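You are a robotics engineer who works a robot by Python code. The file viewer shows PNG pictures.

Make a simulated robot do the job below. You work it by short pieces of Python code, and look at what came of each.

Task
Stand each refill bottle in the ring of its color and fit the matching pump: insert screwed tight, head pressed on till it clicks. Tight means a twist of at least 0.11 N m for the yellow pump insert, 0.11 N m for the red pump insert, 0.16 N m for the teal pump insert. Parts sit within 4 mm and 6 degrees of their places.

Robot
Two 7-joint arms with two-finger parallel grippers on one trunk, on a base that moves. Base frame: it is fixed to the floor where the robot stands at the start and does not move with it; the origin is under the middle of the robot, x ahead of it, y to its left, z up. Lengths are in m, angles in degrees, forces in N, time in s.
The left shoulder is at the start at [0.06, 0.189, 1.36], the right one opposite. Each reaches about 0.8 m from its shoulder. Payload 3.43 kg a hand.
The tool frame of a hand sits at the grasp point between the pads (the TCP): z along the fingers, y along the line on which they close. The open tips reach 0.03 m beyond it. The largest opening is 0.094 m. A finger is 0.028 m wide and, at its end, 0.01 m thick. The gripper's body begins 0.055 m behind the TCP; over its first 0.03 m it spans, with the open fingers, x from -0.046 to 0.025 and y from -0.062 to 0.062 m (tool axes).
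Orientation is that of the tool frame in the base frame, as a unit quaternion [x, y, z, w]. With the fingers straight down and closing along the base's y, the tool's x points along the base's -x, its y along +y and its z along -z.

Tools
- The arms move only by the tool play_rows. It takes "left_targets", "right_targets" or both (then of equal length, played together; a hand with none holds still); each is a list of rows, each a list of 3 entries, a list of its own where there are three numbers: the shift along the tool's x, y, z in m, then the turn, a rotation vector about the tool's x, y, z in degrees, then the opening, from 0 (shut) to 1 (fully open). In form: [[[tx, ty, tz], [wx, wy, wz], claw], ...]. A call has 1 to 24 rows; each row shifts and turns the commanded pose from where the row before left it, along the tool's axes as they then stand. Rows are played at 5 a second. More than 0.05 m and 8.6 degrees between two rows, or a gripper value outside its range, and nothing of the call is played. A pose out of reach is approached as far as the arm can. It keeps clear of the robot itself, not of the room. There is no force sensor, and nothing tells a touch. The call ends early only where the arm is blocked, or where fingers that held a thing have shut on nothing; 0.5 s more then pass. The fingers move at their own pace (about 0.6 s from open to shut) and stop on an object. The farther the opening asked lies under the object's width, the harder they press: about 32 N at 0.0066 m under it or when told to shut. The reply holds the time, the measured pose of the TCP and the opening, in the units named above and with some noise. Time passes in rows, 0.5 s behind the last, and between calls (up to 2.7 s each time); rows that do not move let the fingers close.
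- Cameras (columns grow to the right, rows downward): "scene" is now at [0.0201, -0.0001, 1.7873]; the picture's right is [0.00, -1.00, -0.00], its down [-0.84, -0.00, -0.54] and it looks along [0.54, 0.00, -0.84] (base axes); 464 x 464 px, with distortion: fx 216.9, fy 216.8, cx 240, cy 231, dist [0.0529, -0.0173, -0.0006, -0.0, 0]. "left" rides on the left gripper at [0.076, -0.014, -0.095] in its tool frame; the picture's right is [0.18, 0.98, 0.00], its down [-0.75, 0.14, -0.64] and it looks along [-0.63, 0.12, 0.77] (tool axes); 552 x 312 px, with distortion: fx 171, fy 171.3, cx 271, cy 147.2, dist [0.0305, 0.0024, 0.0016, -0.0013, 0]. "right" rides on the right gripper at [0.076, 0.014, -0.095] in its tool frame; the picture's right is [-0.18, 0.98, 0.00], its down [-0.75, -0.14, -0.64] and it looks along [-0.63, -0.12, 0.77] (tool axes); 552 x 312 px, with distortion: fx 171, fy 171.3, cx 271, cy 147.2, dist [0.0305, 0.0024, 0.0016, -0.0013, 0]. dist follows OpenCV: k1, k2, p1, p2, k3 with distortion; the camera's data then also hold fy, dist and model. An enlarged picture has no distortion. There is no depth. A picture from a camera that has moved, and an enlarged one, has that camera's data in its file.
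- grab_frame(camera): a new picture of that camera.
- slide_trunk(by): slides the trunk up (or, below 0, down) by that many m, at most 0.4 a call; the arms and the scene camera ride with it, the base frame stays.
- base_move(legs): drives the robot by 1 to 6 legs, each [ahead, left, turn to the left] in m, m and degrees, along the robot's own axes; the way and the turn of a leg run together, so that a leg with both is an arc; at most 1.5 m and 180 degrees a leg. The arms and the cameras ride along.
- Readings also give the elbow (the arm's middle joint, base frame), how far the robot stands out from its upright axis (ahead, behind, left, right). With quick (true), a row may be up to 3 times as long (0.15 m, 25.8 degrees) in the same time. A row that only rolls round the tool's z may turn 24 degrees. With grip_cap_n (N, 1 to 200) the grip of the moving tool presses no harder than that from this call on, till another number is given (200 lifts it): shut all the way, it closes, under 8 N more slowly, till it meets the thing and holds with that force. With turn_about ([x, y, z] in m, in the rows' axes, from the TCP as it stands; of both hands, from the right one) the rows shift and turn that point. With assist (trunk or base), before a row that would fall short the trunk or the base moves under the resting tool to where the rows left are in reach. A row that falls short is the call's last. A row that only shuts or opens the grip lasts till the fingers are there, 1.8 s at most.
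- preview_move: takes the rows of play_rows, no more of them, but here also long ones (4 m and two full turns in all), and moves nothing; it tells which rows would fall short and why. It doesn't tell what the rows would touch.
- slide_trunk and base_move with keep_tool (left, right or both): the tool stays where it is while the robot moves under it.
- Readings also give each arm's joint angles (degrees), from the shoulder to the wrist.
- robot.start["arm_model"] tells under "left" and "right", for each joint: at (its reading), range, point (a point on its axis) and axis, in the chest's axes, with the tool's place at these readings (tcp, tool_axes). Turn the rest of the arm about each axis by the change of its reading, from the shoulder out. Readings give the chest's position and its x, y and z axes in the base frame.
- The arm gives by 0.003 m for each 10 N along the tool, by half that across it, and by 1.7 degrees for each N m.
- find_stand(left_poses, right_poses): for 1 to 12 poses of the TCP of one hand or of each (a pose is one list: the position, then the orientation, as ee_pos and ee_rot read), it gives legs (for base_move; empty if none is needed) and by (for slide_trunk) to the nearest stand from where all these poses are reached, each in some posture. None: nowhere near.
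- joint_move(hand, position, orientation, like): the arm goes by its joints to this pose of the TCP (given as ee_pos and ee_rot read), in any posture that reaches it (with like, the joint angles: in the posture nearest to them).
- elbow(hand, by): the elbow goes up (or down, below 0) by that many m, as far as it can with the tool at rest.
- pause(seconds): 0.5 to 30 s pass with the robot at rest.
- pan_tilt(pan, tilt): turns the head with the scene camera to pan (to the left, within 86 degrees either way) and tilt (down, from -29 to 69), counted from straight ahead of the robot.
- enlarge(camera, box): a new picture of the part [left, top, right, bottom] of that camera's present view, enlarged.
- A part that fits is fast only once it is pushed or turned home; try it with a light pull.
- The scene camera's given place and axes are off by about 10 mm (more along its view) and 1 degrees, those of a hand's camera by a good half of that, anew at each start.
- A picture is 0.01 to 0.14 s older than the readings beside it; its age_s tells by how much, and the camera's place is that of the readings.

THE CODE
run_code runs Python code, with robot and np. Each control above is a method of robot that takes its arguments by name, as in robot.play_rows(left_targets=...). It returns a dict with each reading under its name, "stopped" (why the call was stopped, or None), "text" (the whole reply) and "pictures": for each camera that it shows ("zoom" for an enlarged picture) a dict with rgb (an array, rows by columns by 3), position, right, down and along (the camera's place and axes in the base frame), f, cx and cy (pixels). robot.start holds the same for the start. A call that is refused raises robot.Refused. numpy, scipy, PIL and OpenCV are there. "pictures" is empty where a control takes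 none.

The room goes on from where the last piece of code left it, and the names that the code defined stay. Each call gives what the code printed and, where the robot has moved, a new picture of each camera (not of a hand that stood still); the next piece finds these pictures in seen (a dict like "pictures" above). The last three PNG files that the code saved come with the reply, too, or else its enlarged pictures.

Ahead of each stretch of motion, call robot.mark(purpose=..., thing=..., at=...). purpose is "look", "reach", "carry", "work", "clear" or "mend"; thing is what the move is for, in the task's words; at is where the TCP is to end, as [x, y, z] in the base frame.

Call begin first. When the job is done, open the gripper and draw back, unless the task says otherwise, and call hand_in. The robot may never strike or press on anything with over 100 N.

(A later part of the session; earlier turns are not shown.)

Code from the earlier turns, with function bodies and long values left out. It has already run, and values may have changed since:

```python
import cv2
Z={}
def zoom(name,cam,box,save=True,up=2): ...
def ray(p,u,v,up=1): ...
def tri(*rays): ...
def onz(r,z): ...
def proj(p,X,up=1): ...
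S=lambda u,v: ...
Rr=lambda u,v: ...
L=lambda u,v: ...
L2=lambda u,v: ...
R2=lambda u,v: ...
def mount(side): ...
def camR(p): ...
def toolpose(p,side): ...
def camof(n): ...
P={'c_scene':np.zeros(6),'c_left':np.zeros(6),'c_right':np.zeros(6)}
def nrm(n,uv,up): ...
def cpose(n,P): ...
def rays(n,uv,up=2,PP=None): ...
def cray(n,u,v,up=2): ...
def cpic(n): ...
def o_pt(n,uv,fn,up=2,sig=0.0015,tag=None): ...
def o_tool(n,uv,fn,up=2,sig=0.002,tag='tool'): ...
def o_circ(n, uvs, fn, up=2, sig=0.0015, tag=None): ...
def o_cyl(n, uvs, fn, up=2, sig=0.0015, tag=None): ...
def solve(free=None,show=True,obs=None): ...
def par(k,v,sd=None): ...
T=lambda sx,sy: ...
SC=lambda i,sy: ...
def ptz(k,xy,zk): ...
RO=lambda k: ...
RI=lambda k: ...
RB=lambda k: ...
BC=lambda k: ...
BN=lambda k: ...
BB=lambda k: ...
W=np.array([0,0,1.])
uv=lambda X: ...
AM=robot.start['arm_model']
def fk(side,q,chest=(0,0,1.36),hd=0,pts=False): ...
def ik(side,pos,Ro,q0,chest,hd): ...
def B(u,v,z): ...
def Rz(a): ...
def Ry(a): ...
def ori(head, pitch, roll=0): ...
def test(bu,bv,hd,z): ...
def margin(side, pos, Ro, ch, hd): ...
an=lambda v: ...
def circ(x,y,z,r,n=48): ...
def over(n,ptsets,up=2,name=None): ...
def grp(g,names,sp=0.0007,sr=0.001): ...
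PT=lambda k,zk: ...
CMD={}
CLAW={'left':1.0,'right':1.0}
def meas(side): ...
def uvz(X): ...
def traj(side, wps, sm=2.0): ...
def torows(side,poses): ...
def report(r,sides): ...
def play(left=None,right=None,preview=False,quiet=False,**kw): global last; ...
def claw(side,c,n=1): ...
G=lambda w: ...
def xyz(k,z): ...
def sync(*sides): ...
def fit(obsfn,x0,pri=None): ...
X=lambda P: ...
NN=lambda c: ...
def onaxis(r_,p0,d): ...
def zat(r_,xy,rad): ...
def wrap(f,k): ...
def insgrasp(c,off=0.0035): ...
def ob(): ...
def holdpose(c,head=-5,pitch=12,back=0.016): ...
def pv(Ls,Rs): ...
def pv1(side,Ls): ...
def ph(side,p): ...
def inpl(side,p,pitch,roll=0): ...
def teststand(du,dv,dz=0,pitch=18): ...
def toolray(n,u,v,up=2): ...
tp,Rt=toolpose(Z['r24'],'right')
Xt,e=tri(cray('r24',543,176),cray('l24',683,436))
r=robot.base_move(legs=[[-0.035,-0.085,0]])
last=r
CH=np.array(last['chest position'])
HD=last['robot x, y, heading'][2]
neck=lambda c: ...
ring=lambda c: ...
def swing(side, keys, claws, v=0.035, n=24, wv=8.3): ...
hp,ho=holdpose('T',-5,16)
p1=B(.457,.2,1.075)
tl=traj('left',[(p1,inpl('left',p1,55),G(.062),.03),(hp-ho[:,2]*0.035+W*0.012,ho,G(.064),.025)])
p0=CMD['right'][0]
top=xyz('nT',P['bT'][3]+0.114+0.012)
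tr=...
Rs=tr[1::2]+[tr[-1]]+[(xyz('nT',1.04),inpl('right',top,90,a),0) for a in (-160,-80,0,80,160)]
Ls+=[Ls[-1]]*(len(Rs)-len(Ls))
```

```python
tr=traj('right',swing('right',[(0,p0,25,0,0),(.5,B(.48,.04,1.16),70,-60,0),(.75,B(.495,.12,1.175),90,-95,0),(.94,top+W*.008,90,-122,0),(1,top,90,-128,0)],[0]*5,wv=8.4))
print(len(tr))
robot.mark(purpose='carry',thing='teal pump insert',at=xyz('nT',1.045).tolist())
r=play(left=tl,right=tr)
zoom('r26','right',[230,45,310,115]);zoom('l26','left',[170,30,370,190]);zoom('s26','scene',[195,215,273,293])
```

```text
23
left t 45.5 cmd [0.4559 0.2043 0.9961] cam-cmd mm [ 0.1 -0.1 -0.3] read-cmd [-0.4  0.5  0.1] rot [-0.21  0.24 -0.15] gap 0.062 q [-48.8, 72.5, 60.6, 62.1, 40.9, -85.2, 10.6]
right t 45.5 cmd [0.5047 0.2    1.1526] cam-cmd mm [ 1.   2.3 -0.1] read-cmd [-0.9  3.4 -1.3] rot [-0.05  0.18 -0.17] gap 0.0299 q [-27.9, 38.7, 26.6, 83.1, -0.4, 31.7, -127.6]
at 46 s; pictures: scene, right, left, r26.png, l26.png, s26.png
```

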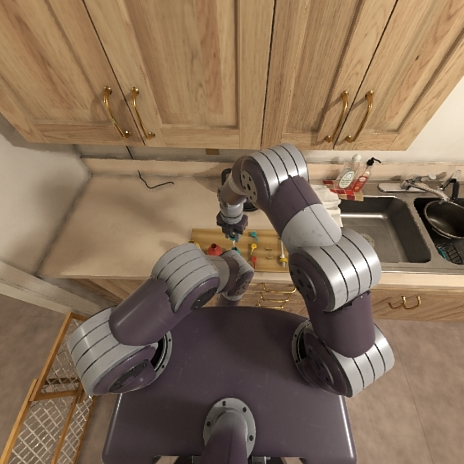

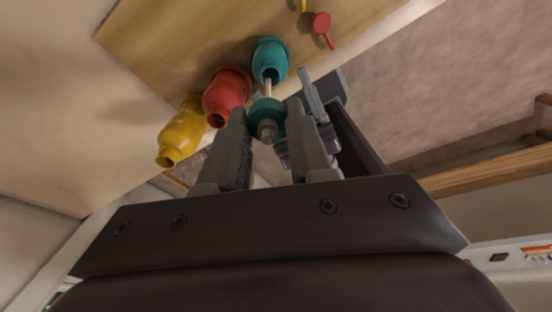

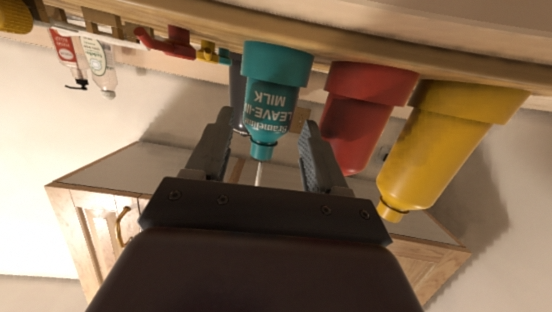

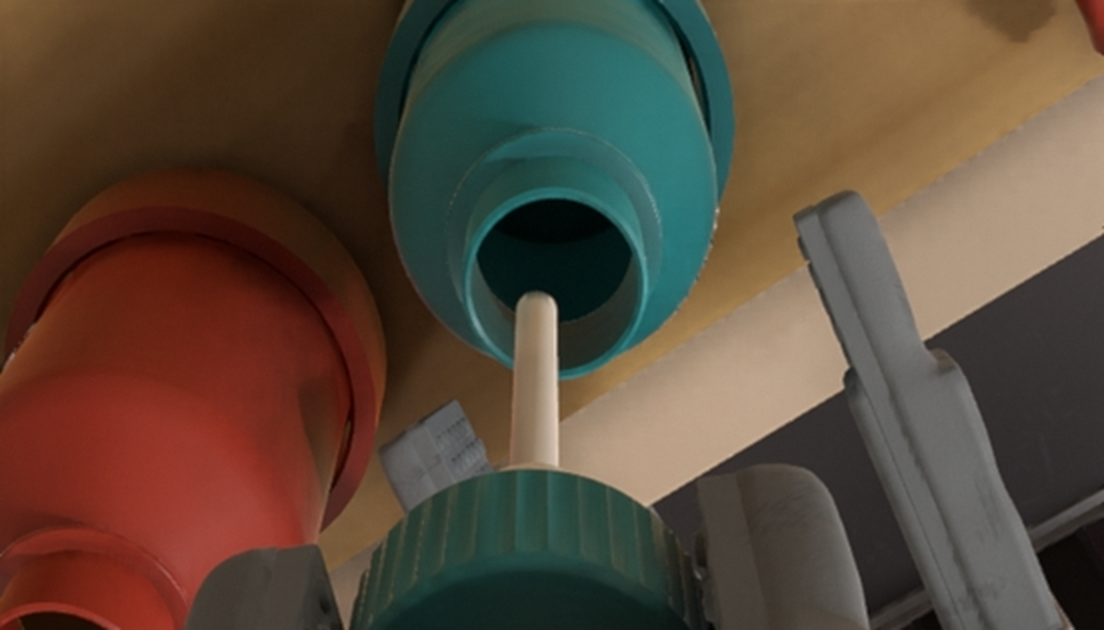

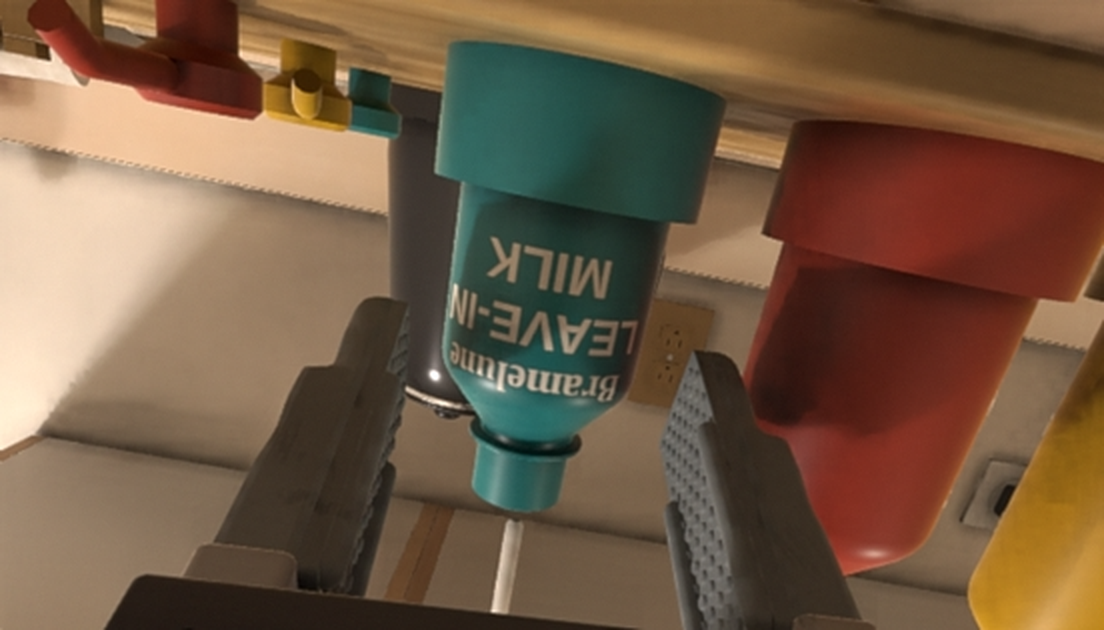

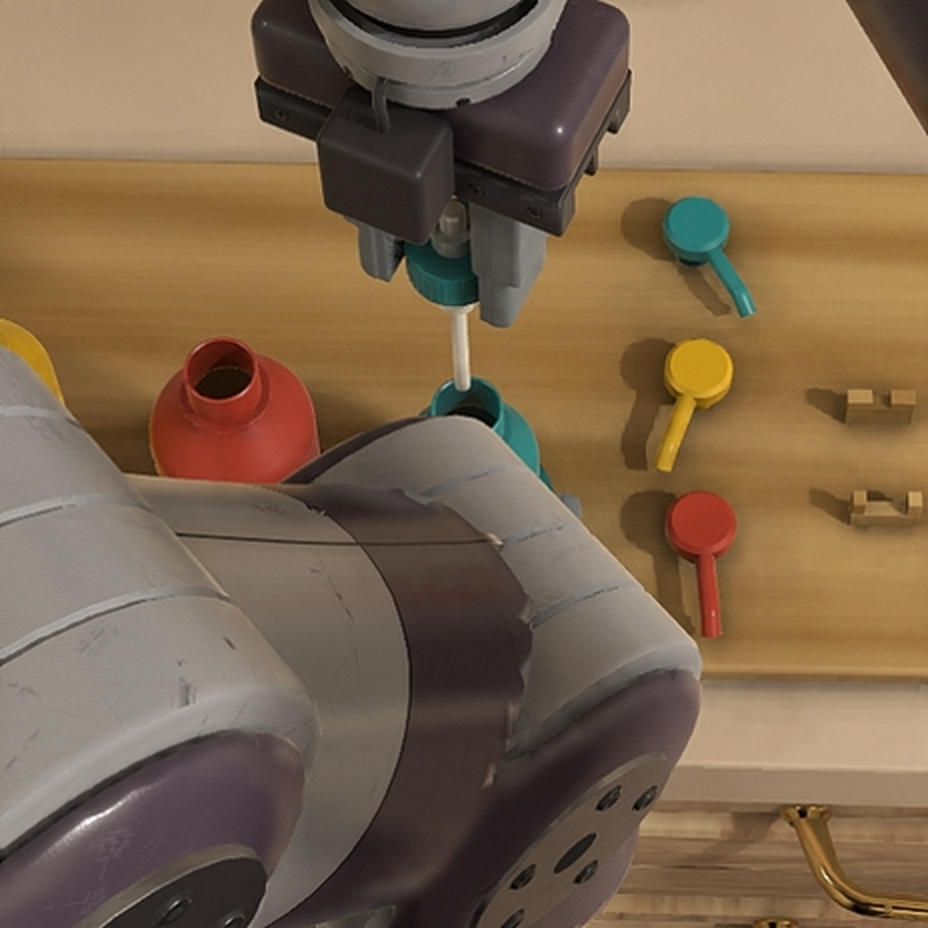

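```python
grp('e_l6',['l26'],.0007,.0008);grp('e_r6',['r26'],.0007,.0008);grp('e_l7',['l25'],.0015,.0015)
o_circ('r26',[(464,285),(646,280),(553,187),(565,380)],NN('T'),tag='nT');o_circ('r26',[(374,130),(735,130)],RO('gT'),tag='gT');o_circ('r26',[(160,206)],RO('gR'),tag='gR')
o_circ('l26',[(525,512),(472,480),(558,497)],NN('T'),tag='nT');o_cyl('l26',[(459,200),(443,340),(666,235),(640,350)],lambda P:(P['nT'][0],P['nT'][1],P['bT'][2]),tag='nT');o_cyl('l26',[(447,60),(436,165),(724,115),(699,210)],lambda P:P['gT'][:3],tag='gT');o_circ('l26',[(570,207)],RO('gT'),tag='gT')
o_cyl('l26',[(778,260),(748,365),(1028,320),(945,505)],lambda P:(P['nR'][0],P['nR'][1],P['bR'][2]),tag='nR')
o_circ('l25',[(331,430),(450,428),(390,382),(390,480)],NN('T'),tag='nT');o_circ('l25',[(764,425),(912,392),(855,349),(820,468)],NN('R'),tag='nR')
solve(show=['c_left','c_right','zt','zr','zh','nT','nR','gT','bT','bR','bY','e_l6','e_r6'])
print(uv(P['nT']),uv(P['nR']))
sync('left','right')
AX=np.array([0.0015,0,0.0315])   # collar's lower rim centre in the tool frame
def rpose(xy,zrim,roll,ax=None):
    ax=AX if ax is None else ax
    Ro=ori(ph('right',np.r_[xy,1]),90,roll); return np.r_[xy,zrim]-Ro@ax,Ro
hp,ho=holdpose('T',-5,16)
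tl=traj('left',[(hp-ho[:,2]*.012,ho,G(.064),.014),(hp,ho,G(.062),.008)],sm=1.5)
ztop=P['bT'][3]
tr=traj('right',[(*rpose(P['nT'],ztop+.08,-135),0,.012),(*rpose(P['nT'],ztop+.035,-162),0,.015),(*rpose(P['nT'],ztop+.012,-162),0,.012)],sm=1.5)
r=play(left=tl,right=tr)
zoom('l27','left',[190,60,350,190]);zoom('r27','right',[230,55,310,125])
```

```text
c_left [ 0.0021 -0.0032 -0.0121 -0.0103  0.0029  0.0006] +- [0.2 0.4 0.6 1.6 1.3 1.2]
c_right [ 0.0005  0.0021  0.0094 -0.0034  0.0142 -0.0065] +- [0.2 0.4 0.5 1.6 1.1 1. ]
zt [0.9247] +- [0.6]
zh [0.9453] +- [0.5]
zr [0.949] +- [0.5]
gT [0.5405 0.0398 0.0309 0.0263] +- [0.4 0.3 0.1 0.2]
bY [0.5895 0.0025 0.0268 1.0765 0.0126] +- [0.4 0.3 0.2 0.6 0.1]
bT [ 0.6172 -0.15    0.0248  1.027   0.0124] +- [0.4 0.4 0.1 0.5 0.1]
bR [0.6643 0.1071 0.0287 1.0513 0.0125] +- [0.4 0.4 0.2 0.6 0.1]
nT [0.541  0.0398] +- [0.4 0.3]
nR [0.5655 0.1188] +- [0.8 0.5]
e_l6 [-0.0001  0.0006 -0.0003  0.0001  0.0002  0.0001] +- [0.5 0.3 0.5 0.8 0.8 0.8]
e_r6 [-0.0001 -0.0003 -0.0001 -0.0001 -0.     -0.    ] +- [0.5 0.5 0.7 0.8 0.8 0.8]
rms 0.5025426361132588
[0.5043 0.1998] [0.5041 0.2826]
left t 47.6 cmd [0.4889 0.2012 0.9744] cam-cmd mm [-1.   1.4 -1.2] read-cmd [-0.3  0.7 -0.8] rot [-0.26 -0.21  0.37] gap 0.062 q [-43.6, 79.6, 55.3, 55.1, 37.0, -82.2, 6.4]
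right t 47.6 cmd [0.5028 0.1995 1.0705] cam-cmd mm [-0.6 -0.7 -1.3] read-cmd [-0.5 -0.5 -1. ] rot [-0.07  0.02  0.3 ] gap 0.0299 q [-27.6, 49.7, 29.3, 77.2, -0.3, 23.7, -162.3]
at 48 s; pictures: scene, right, left, l27.png, r27.png
```

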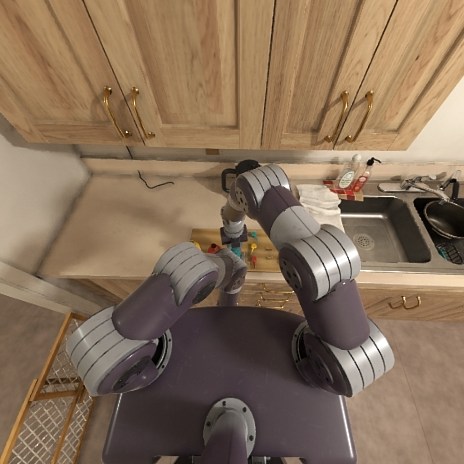

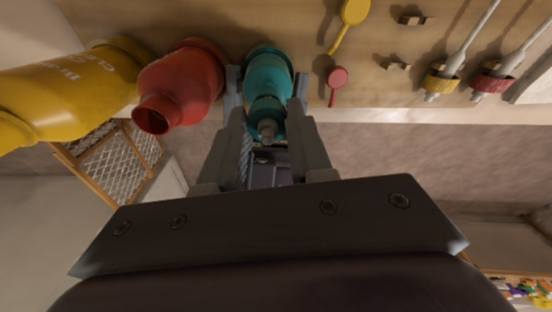

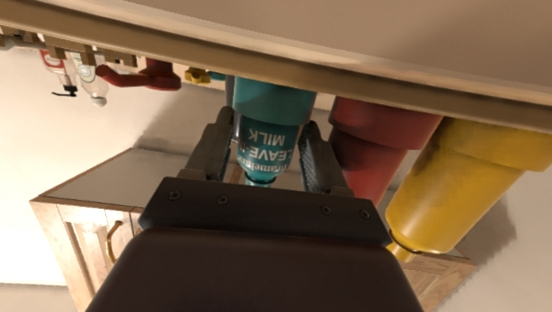

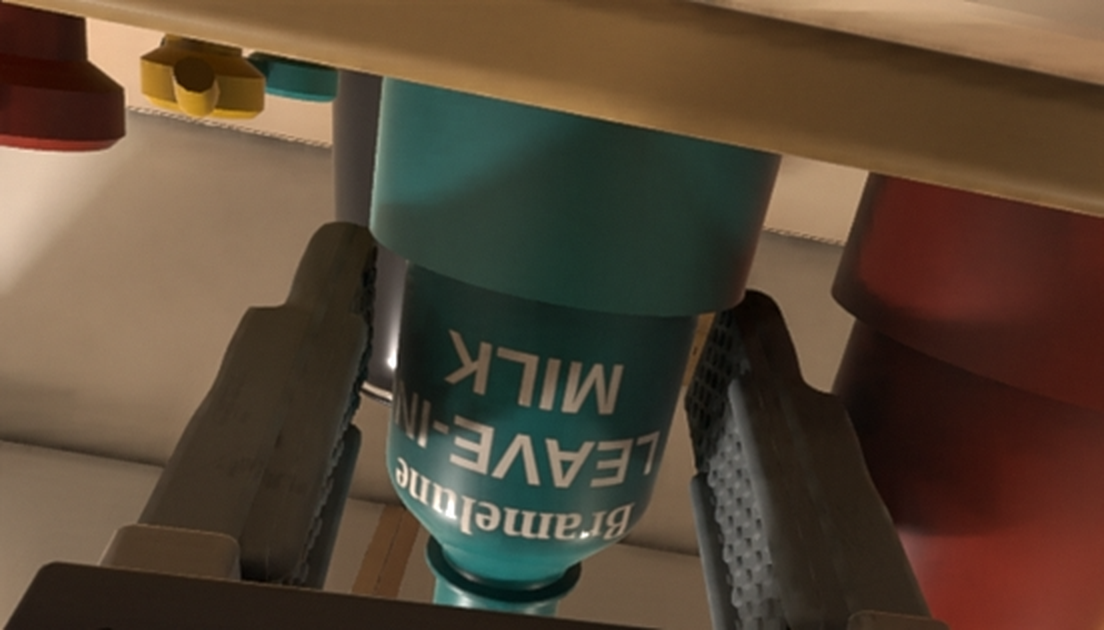

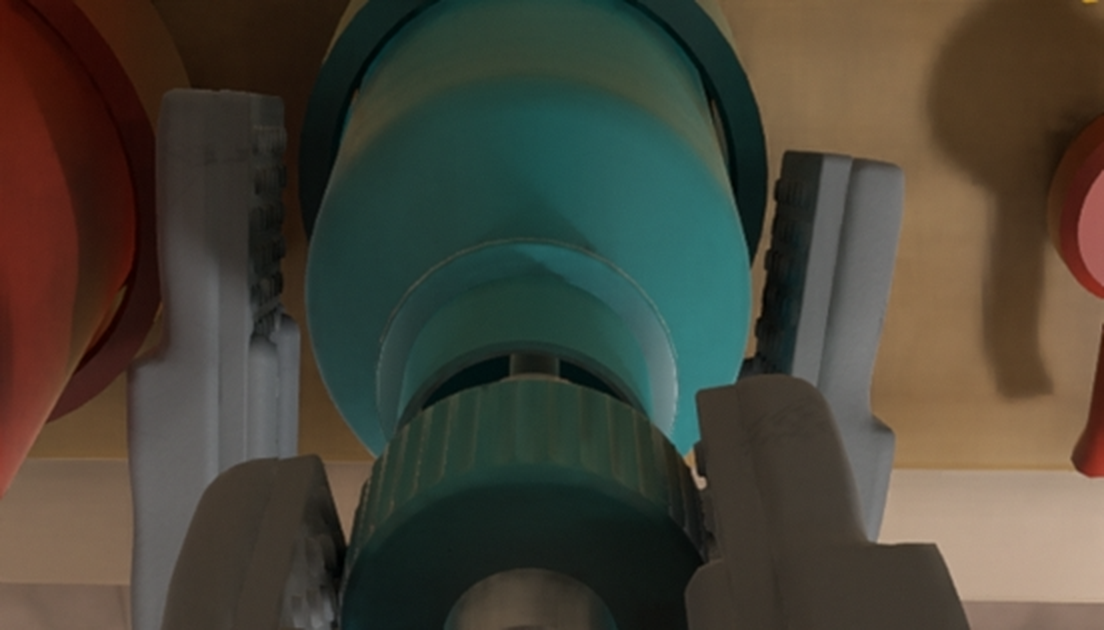

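```python
sync('left')
robot.mark(purpose='reach',thing='teal refill bottle',at=hp.tolist())
r=play(left=[(hp,ho,G(.057)),(hp,ho,0)],grip_cap_n=25)
report(r,['right'])
zoom('l28','left',[190,60,350,190]);zoom('r28','right',[235,70,305,150])
```

```text
left t 48.8 cmd [0.4889 0.2012 0.9744] cam-cmd mm [ 0.4 -1.5  0.4] read-cmd [ 1.3 -1.5 -1.1] rot [ 0.33 -0.03 -0.26] gap 0.0489 q [-43.5, 79.0, 55.3, 55.6, 36.4, -81.9, 5.7]
right t 48.8 cmd [0.5028 0.1995 1.0705] cam-cmd mm [-0.4 -0.6 -1.3] read-cmd [-0.3 -0.5 -1. ] rot [-0.07  0.02  0.28] gap 0.0299 q [-27.6, 49.7, 29.3, 77.2, -0.3, 23.7, -162.2]
at 49 s; pictures: scene, left, l28.png, r28.png
```

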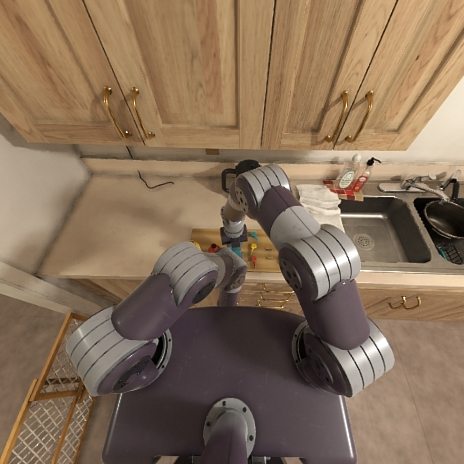

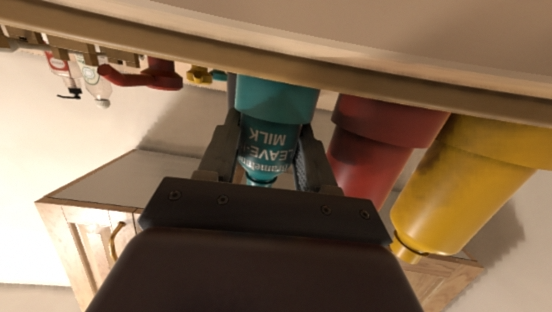

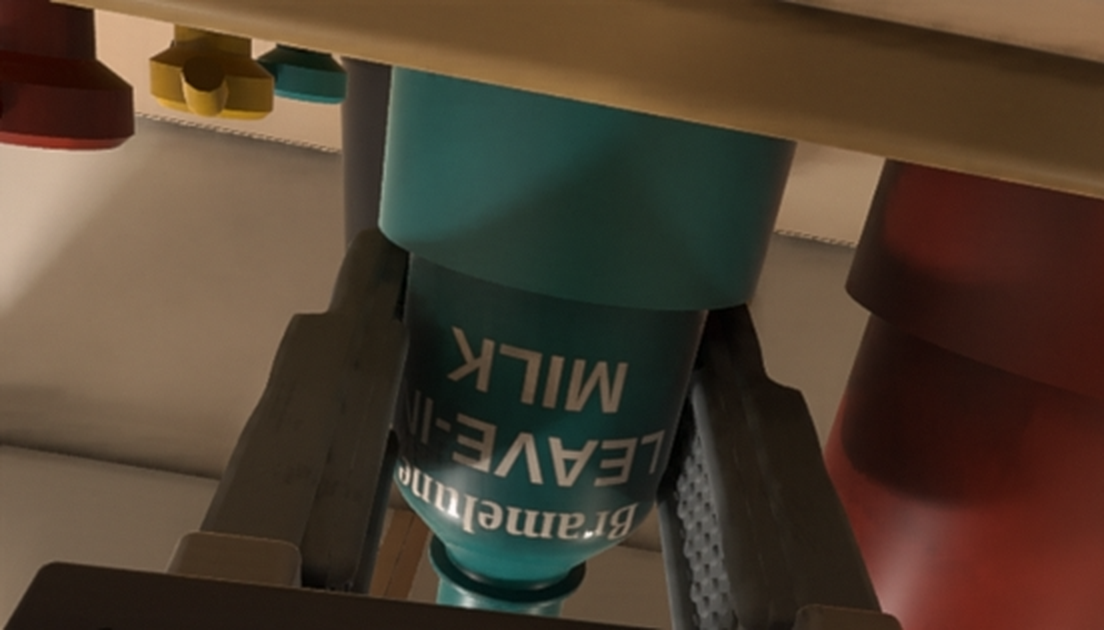

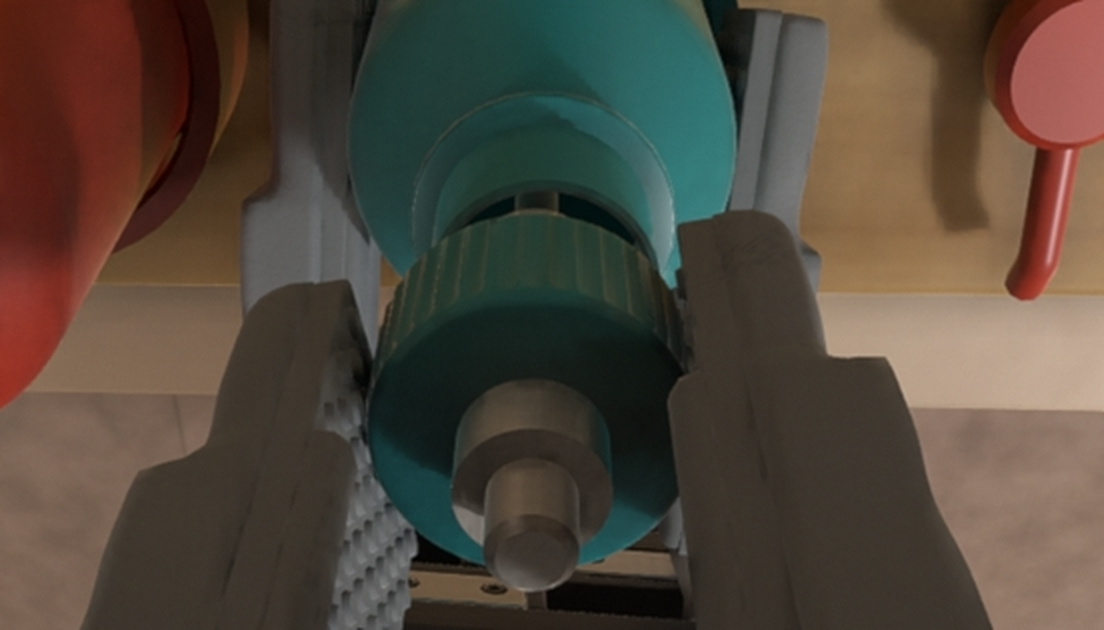

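```python
def fitneck(n,c,fl,tp_=None):
    def ob():
        o_circ(n,fl,lambda P:(P['_x'][0],P['_x'][1],P['_x'][2]-0.0168,0.0153),sig=.001)
        if tp_: o_circ(n,tp_,lambda P:(P['_x'][0],P['_x'][1],P['_x'][2],0.0124),sig=.001)
    return fit(ob,[*P['n'+c],P['b'+c][3]],[.005,.005,.0007])
print(P['fl'])
xn=fitneck('r28','T',[(412,218),(675,215),(545,91),(450,128),(640,130)],[(545,181),(470,206),(615,208)])
tp,Rt=toolpose(Z['r28'],'right')
print('neck',uvz(xn),'in tool',(Rt.T@(xn-tp)).round(4))
def ob():
    o_circ('r28',[(540,209),(440,243),(640,250)],lambda P:(P['_x'][0],P['_x'][1],P['_x'][2],P['_x'][3]),sig=.001)
    o_circ('r28',[(367,415),(420,520),(640,532)],lambda P:(P['_x'][0],P['_x'][1],P['_x'][2]+P['_x'][4]-.0005,P['_x'][3]),sig=.001)
    o_pt('r28',(531,560),lambda P:np.r_[P['_x'][:2],P['_x'][2]+P['_x'][4]+0.017],sig=.001)
xc=fit(ob,[*(tp+Rt@AX),0.0153,0.016],[.003,.003,.0015,.0003,.001])
print('collar rim',uvz(xc[:3]),'in tool',(Rt.T@(xc[:3]-tp)).round(4),'neck-collar',uvz(xn-xc[:3]))
```

```text
[0.01721787 0.01537345]
_x [0.5412 0.038  1.027 ] +- [0.2 0.1 0.6]
rms 0.9768780243529052
neck [0.505  0.1983 1.027 ] in tool [0.0025 0.0011 0.0422]
_x [0.5413 0.039  1.0389 0.0147 0.0163] +- [0.8 0.3 1.5 0.2 0.7]
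rms 1.6249852077145406
  big r28 None [ 2.2 -4.  -0.4]
collar rim [0.5048 0.1992 1.0389] in tool [0.0025 0.0002 0.0303] neck-collar [ 0.0001 -0.0009 -0.0119]
at 49 s; pictures: none, as the robot has not moved
```

```python
def hsync(side,k=0.5):
    p,Ro=meas(side); CMD[side]=(CMD[side][0]+k*(p-CMD[side][0]),CMD[side][1])
hsync('right')
NXY=xn[:2].copy(); ztop=xn[2]
robot.mark(purpose='carry',thing='teal pump insert',at=rpose(NXY,ztop-.008,-162)[0].tolist())
tr=traj('right',[(*rpose(NXY,ztop+.004,-162),0,.005),(*rpose(NXY,ztop-.007,-162),0,.003)],sm=1)
r=play(right=tr,grip_cap_n=15)
def state(ax=None):
    p,Ro=meas('right'); q=p+Ro@(AX if ax is None else ax); print('part - neck top, mm',(uvz(q-np.r_[NXY,ztop])*1000).round(1))
state(); report(r,['left'])
zoom('r29','right',[235,70,305,150])
```

```text
right t 50.5 cmd [0.5035 0.198  1.0515] cam-cmd mm [-0.7  0.  -0.3] read-cmd [-1.3 -1.3  0.2] rot [0.01 0.03 0.5 ] gap 0.0298 q [-27.4, 52.7, 29.5, 75.2, -0.2, 22.5, -162.5]
part - neck top, mm [-0.7  0.  -7.3]
left t 50.5 cmd [0.4889 0.2012 0.9744] cam-cmd mm [ 0.4 -1.6  0.6] read-cmd [ 1.2 -1.5 -1.1] rot [ 0.39 -0.05 -0.25] gap 0.0492 q [-43.5, 79.0, 55.3, 55.6, 36.5, -81.9, 5.7]
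at 51 s; pictures: scene, right, r29.png
```

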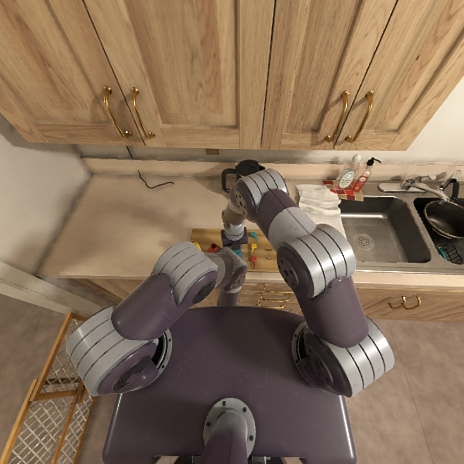

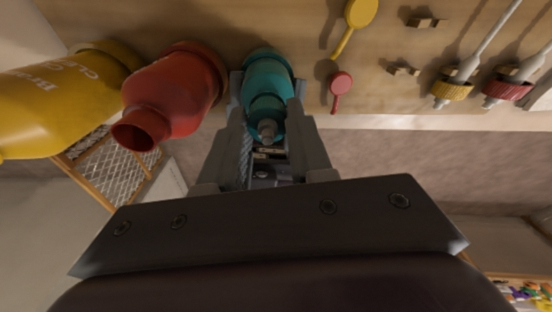

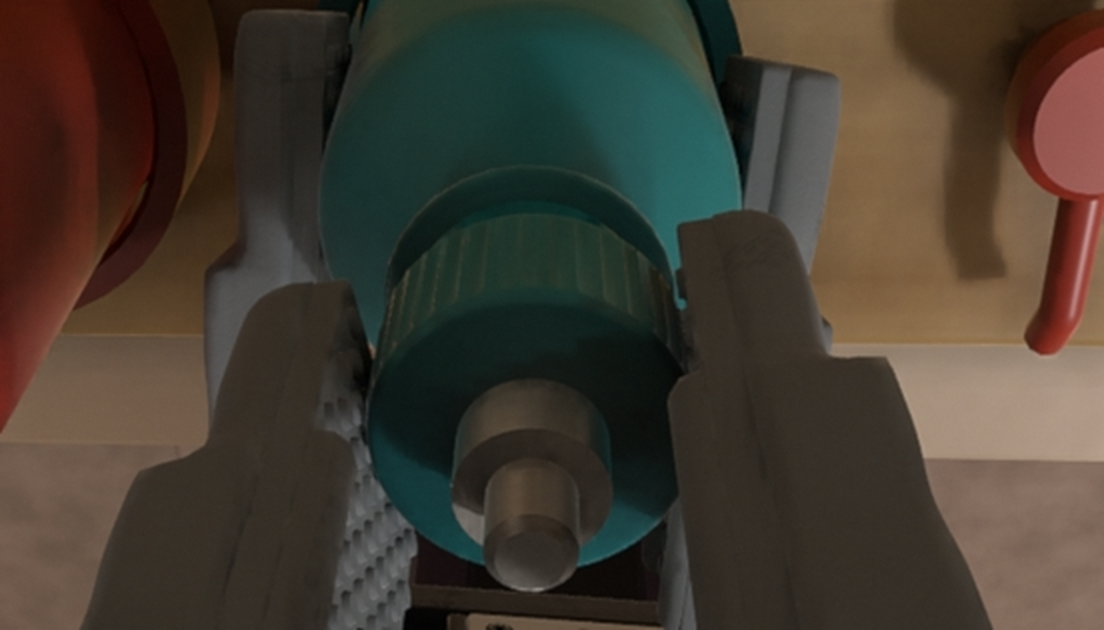

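```python
tr=traj('right',[(*rpose(NXY,ztop-.012,-162),0,.002)],sm=0.5)
r=play(right=tr)
state(); report(r,['left'])
zoom('r30','right',[235,70,305,150])
```

```text
right t 51.4 cmd [0.5035 0.198  1.0465] cam-cmd mm [-0.5 -0.   2.6] read-cmd [-1.2  0.6  3.4] rot [ 0.12 -0.01  0.46] gap 0.0298 q [-27.3, 53.2, 29.3, 74.7, 0.1, 22.7, -162.9]
part - neck top, mm [-0.4  0.1 -9.4]
left t 51.4 cmd [0.4889 0.2012 0.9744] cam-cmd mm [ 0.3 -1.6  0.2] read-cmd [ 1.2 -1.5 -1.4] rot [ 0.27  0.04 -0.29] gap 0.0491 q [-43.4, 79.2, 55.2, 55.4, 36.3, -81.8, 5.7]
at 51 s; pictures: scene, r30.png
```

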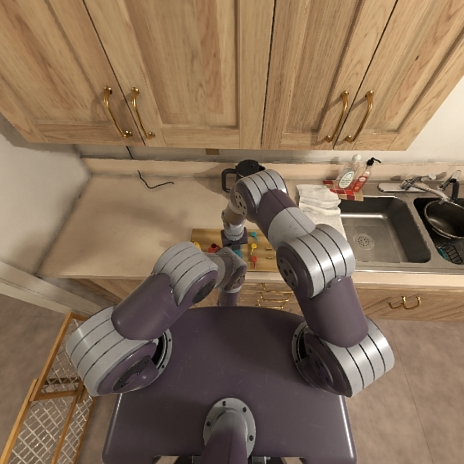

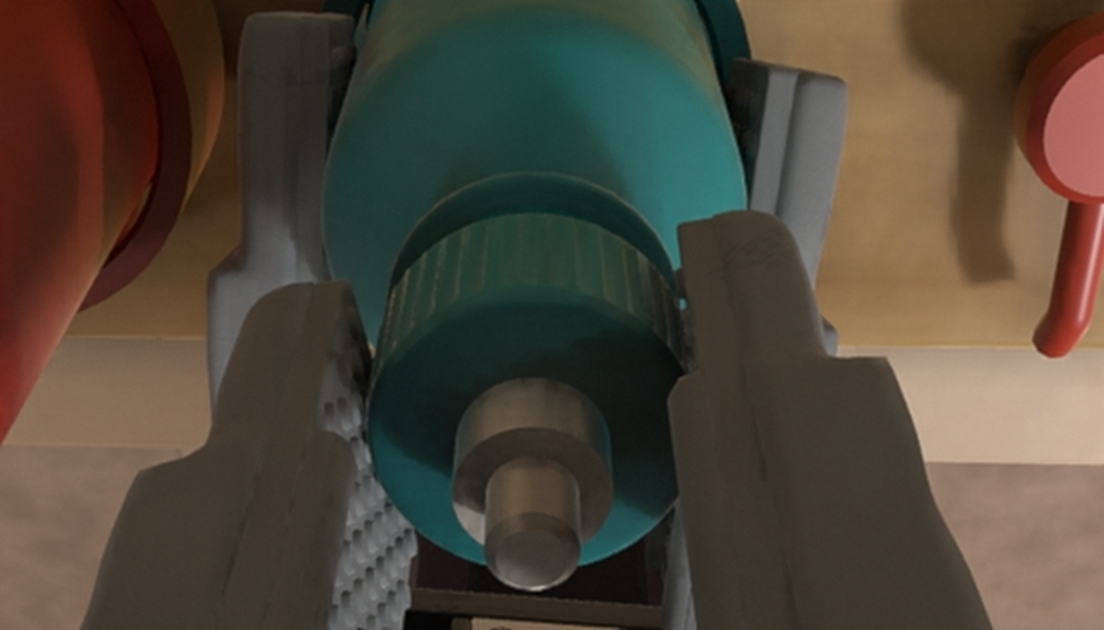

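```python
def roll(deg,c=0,dz=0,ax=None,step=22,**kw):
    global last
    ax=np.array(AX if ax is None else ax,float); n=int(np.ceil(abs(deg)/step+0.8)); w=np.ones(n)
    if n>2: w[0]=w[-1]=0.6
    w/=w.sum()
    rows=[[[0,0,float(dz*k)],[0,0,float(deg*k)],float(c)] for k in w]
    r=robot.play_rows(right_targets=rows,turn_about=ax.tolist(),**kw); last=r
    p,Ro=CMD['right']; q=p+Ro@ax+Ro[:,2]*dz; Rn=Ro@Rz(deg); CMD['right']=(q-Rn@ax,Rn); CLAW['right']=c
    if r['stopped']: print('STOPPED',r['stopped'],r['text'])
    report(r,['right']); return r
robot.mark(purpose='work',thing='teal pump insert',at=CMD['right'][0].tolist())
r=roll(162)
state(); report(r,['left'])
zoom('r31','right',[235,70,305,150]);zoom('l31','left',[190,60,350,190])
```

```text
right t 53.6 cmd [0.5063 0.199  1.0465] cam-cmd mm [ 0.6 -0.8  1.8] read-cmd [ 0.1 -0.9  1.5] rot [0.22 0.29 0.06] gap 0.0299 q [-27.1, 53.6, 29.6, 73.3, 0.8, 23.6, -1.4]
part - neck top, mm [  0.4  -0.6 -10.2]
left t 53.6 cmd [0.4889 0.2012 0.9744] cam-cmd mm [ 1.5 -0.1  0. ] read-cmd [ 1.5 -1.5 -1.3] rot [ 0.3  -0.19 -0.4 ] gap 0.0491 q [-43.3, 79.1, 55.3, 55.5, 36.1, -82.0, 5.7]
at 54 s; pictures: scene, right, r31.png, l31.png
```

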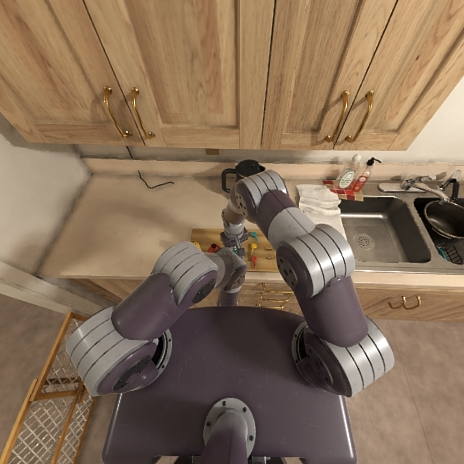

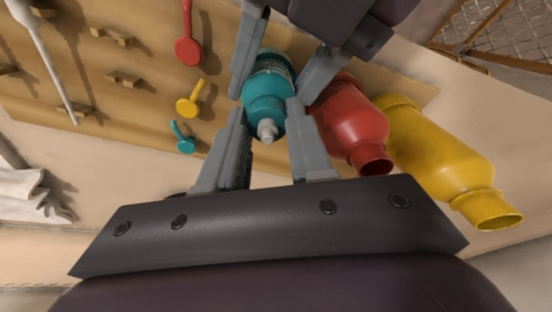

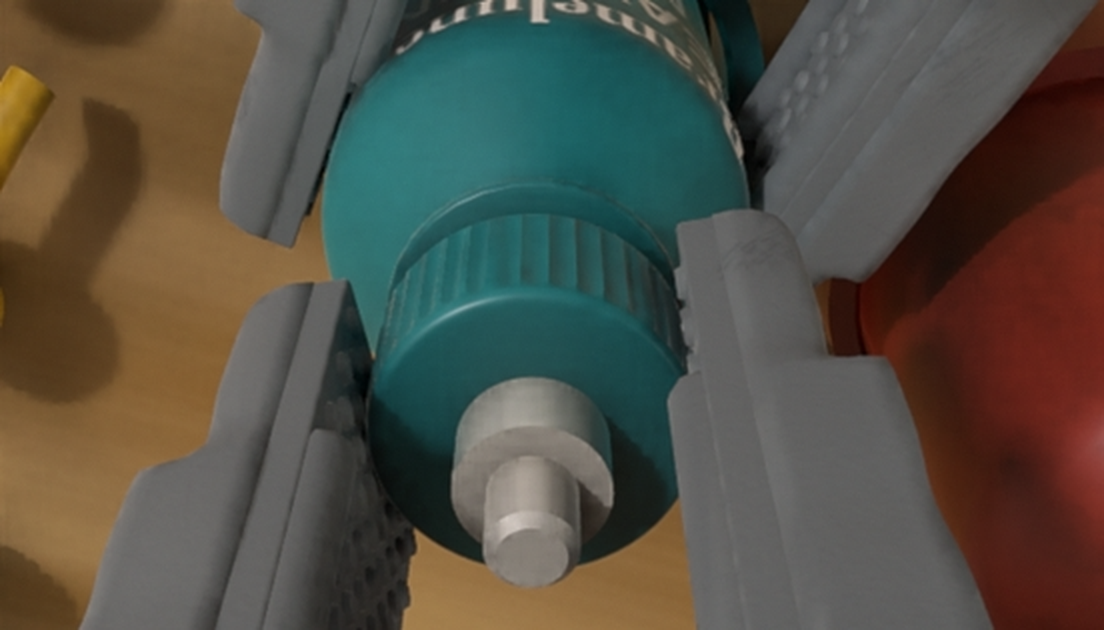

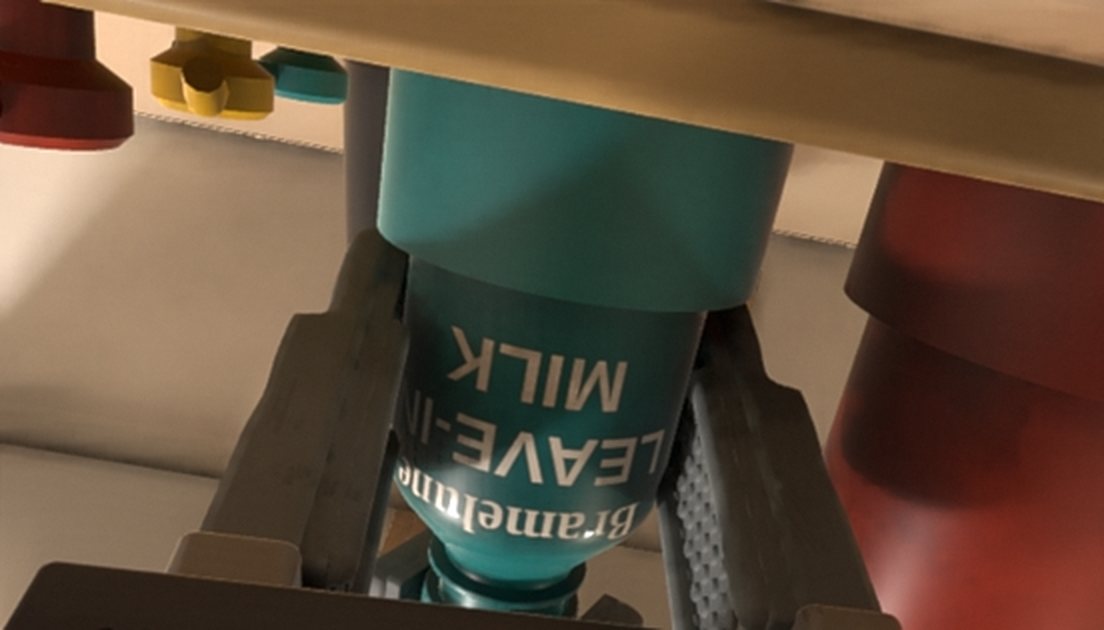

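```python
try:
    r=roll(166,dz=0.001)
except robot.Refused as e:
    print('refused',e); r=roll(166)
state(); report(r,['left'])
zoom('r32','right',[235,70,305,150]);zoom('l32','left',[190,60,350,190])
```

```text
right t 55.8 cmd [0.5039 0.1972 1.0455] cam-cmd mm [0.2 1.  0.3] read-cmd [-0.6  0.   1.1] rot [0.05 0.04 0.27] gap 0.0299 q [-27.2, 52.9, 31.0, 73.2, 0.2, 22.9, 165.1]
part - neck top, mm [  0.2   1.  -12.7]
left t 55.8 cmd [0.4889 0.2012 0.9744] cam-cmd mm [ 1.6  0.1 -0. ] read-cmd [ 1.5 -1.3 -1.3] rot [ 0.3  -0.25 -0.34] gap 0.0491 q [-43.3, 79.2, 55.3, 55.4, 36.2, -82.0, 5.7]
at 56 s; pictures: scene, right, r32.png, l32.png
```

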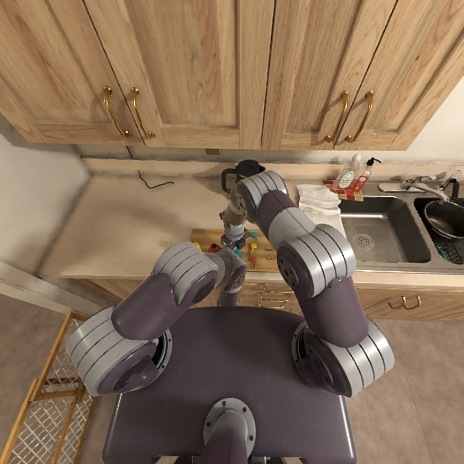

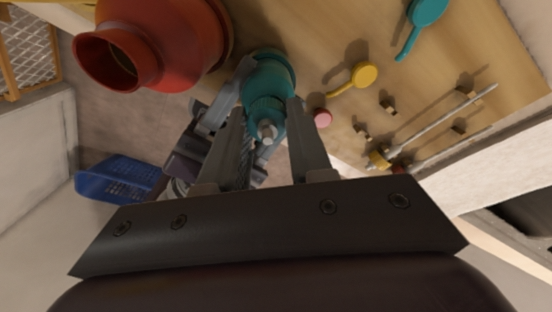

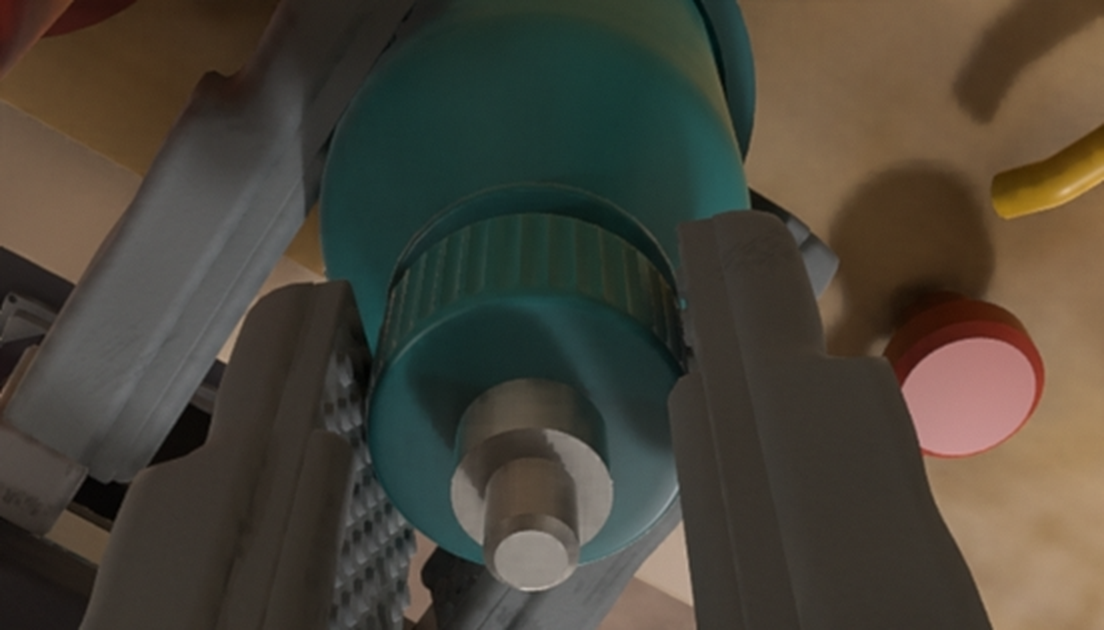

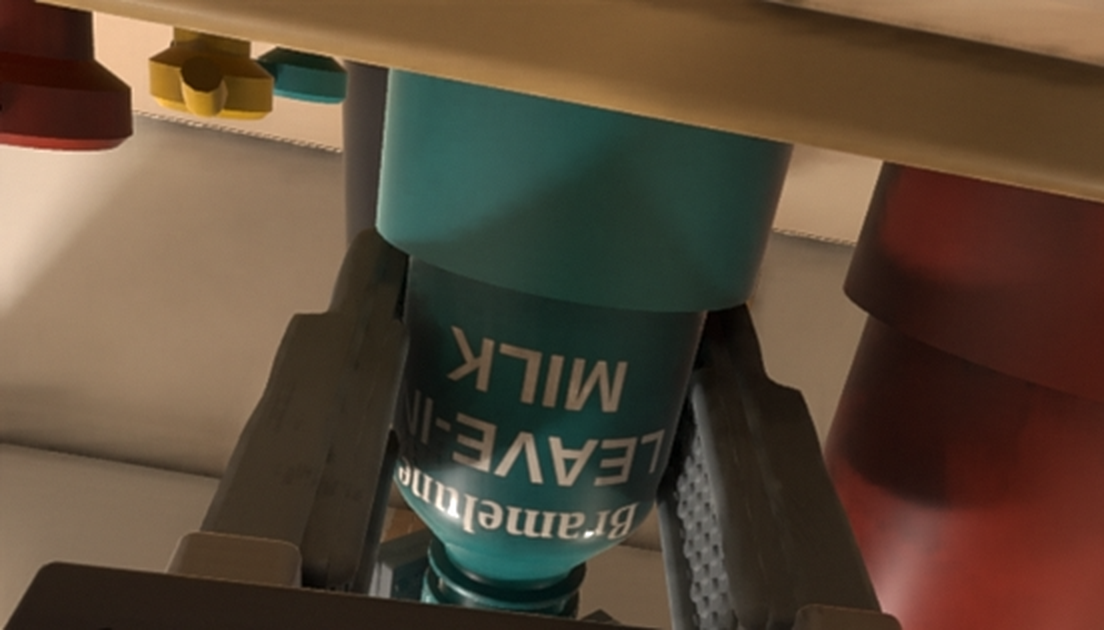

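```python
r=play(right=claw('right',G(.041)))
r=roll(-328,c=G(.041),step=23.5)
state()
r=play(right=claw('right',0),grip_cap_n=15)
state(); zoom('r33','right',[235,70,305,150])
r=roll(165,dz=0.0015)
state(); report(r,['left'])
zoom('r34','right',[235,70,305,150]);zoom('l34','left',[190,60,350,190])
```

```text
right t 56.4 cmd [0.5039 0.1972 1.0455] cam-cmd mm [-0.8 -0.3 -0.5] read-cmd [ 0.3 -0.1 -0.3] rot [0.21 0.27 0.34] gap 0.0409 q [-27.1, 53.1, 31.0, 73.1, 0.4, 22.8, 164.7]
right t 59.8 cmd [0.5035 0.198  1.0455] cam-cmd mm [-1.4 -0.1  0.2] read-cmd [-0.7  0.5  0.5] rot [-0.16  0.03  0.54] gap 0.0409 q [-27.5, 52.9, 31.3, 73.0, -0.7, 22.8, -162.1]
part - neck top, mm [ -1.4  -0.2 -12.8]
right t 61.1 cmd [0.5035 0.198  1.0455] cam-cmd mm [ 0.4 -0.4  1. ] read-cmd [-0.3  0.1 -0.1] rot [0.11 0.31 0.22] gap 0.0297 q [-27.2, 53.0, 31.2, 72.9, 0.3, 23.0, -162.9]
part - neck top, mm [  0.2  -0.4 -12. ]
right t 63.4 cmd [0.5064 0.1989 1.044 ] cam-cmd mm [-0.4  0.2  1.5] read-cmd [-1.4  0.  -0.7] rot [ 0.36 -0.09 -0.04] gap 0.0297 q [-27.2, 53.3, 31.5, 71.8, 0.8, 23.2, 1.8]
part - neck top, mm [ -0.4   0.4 -13. ]
left t 63.4 cmd [0.4889 0.2012 0.9744] cam-cmd mm [1.2 0.1 0. ] read-cmd [ 0.7 -0.7 -0.2] rot [ 0.34 -0.23 -0.33] gap 0.0491 q [-43.4, 79.2, 55.3, 55.5, 36.2, -82.1, 5.7]
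at 63 s; pictures: scene, right, r33.png, r34.png, l34.png
```

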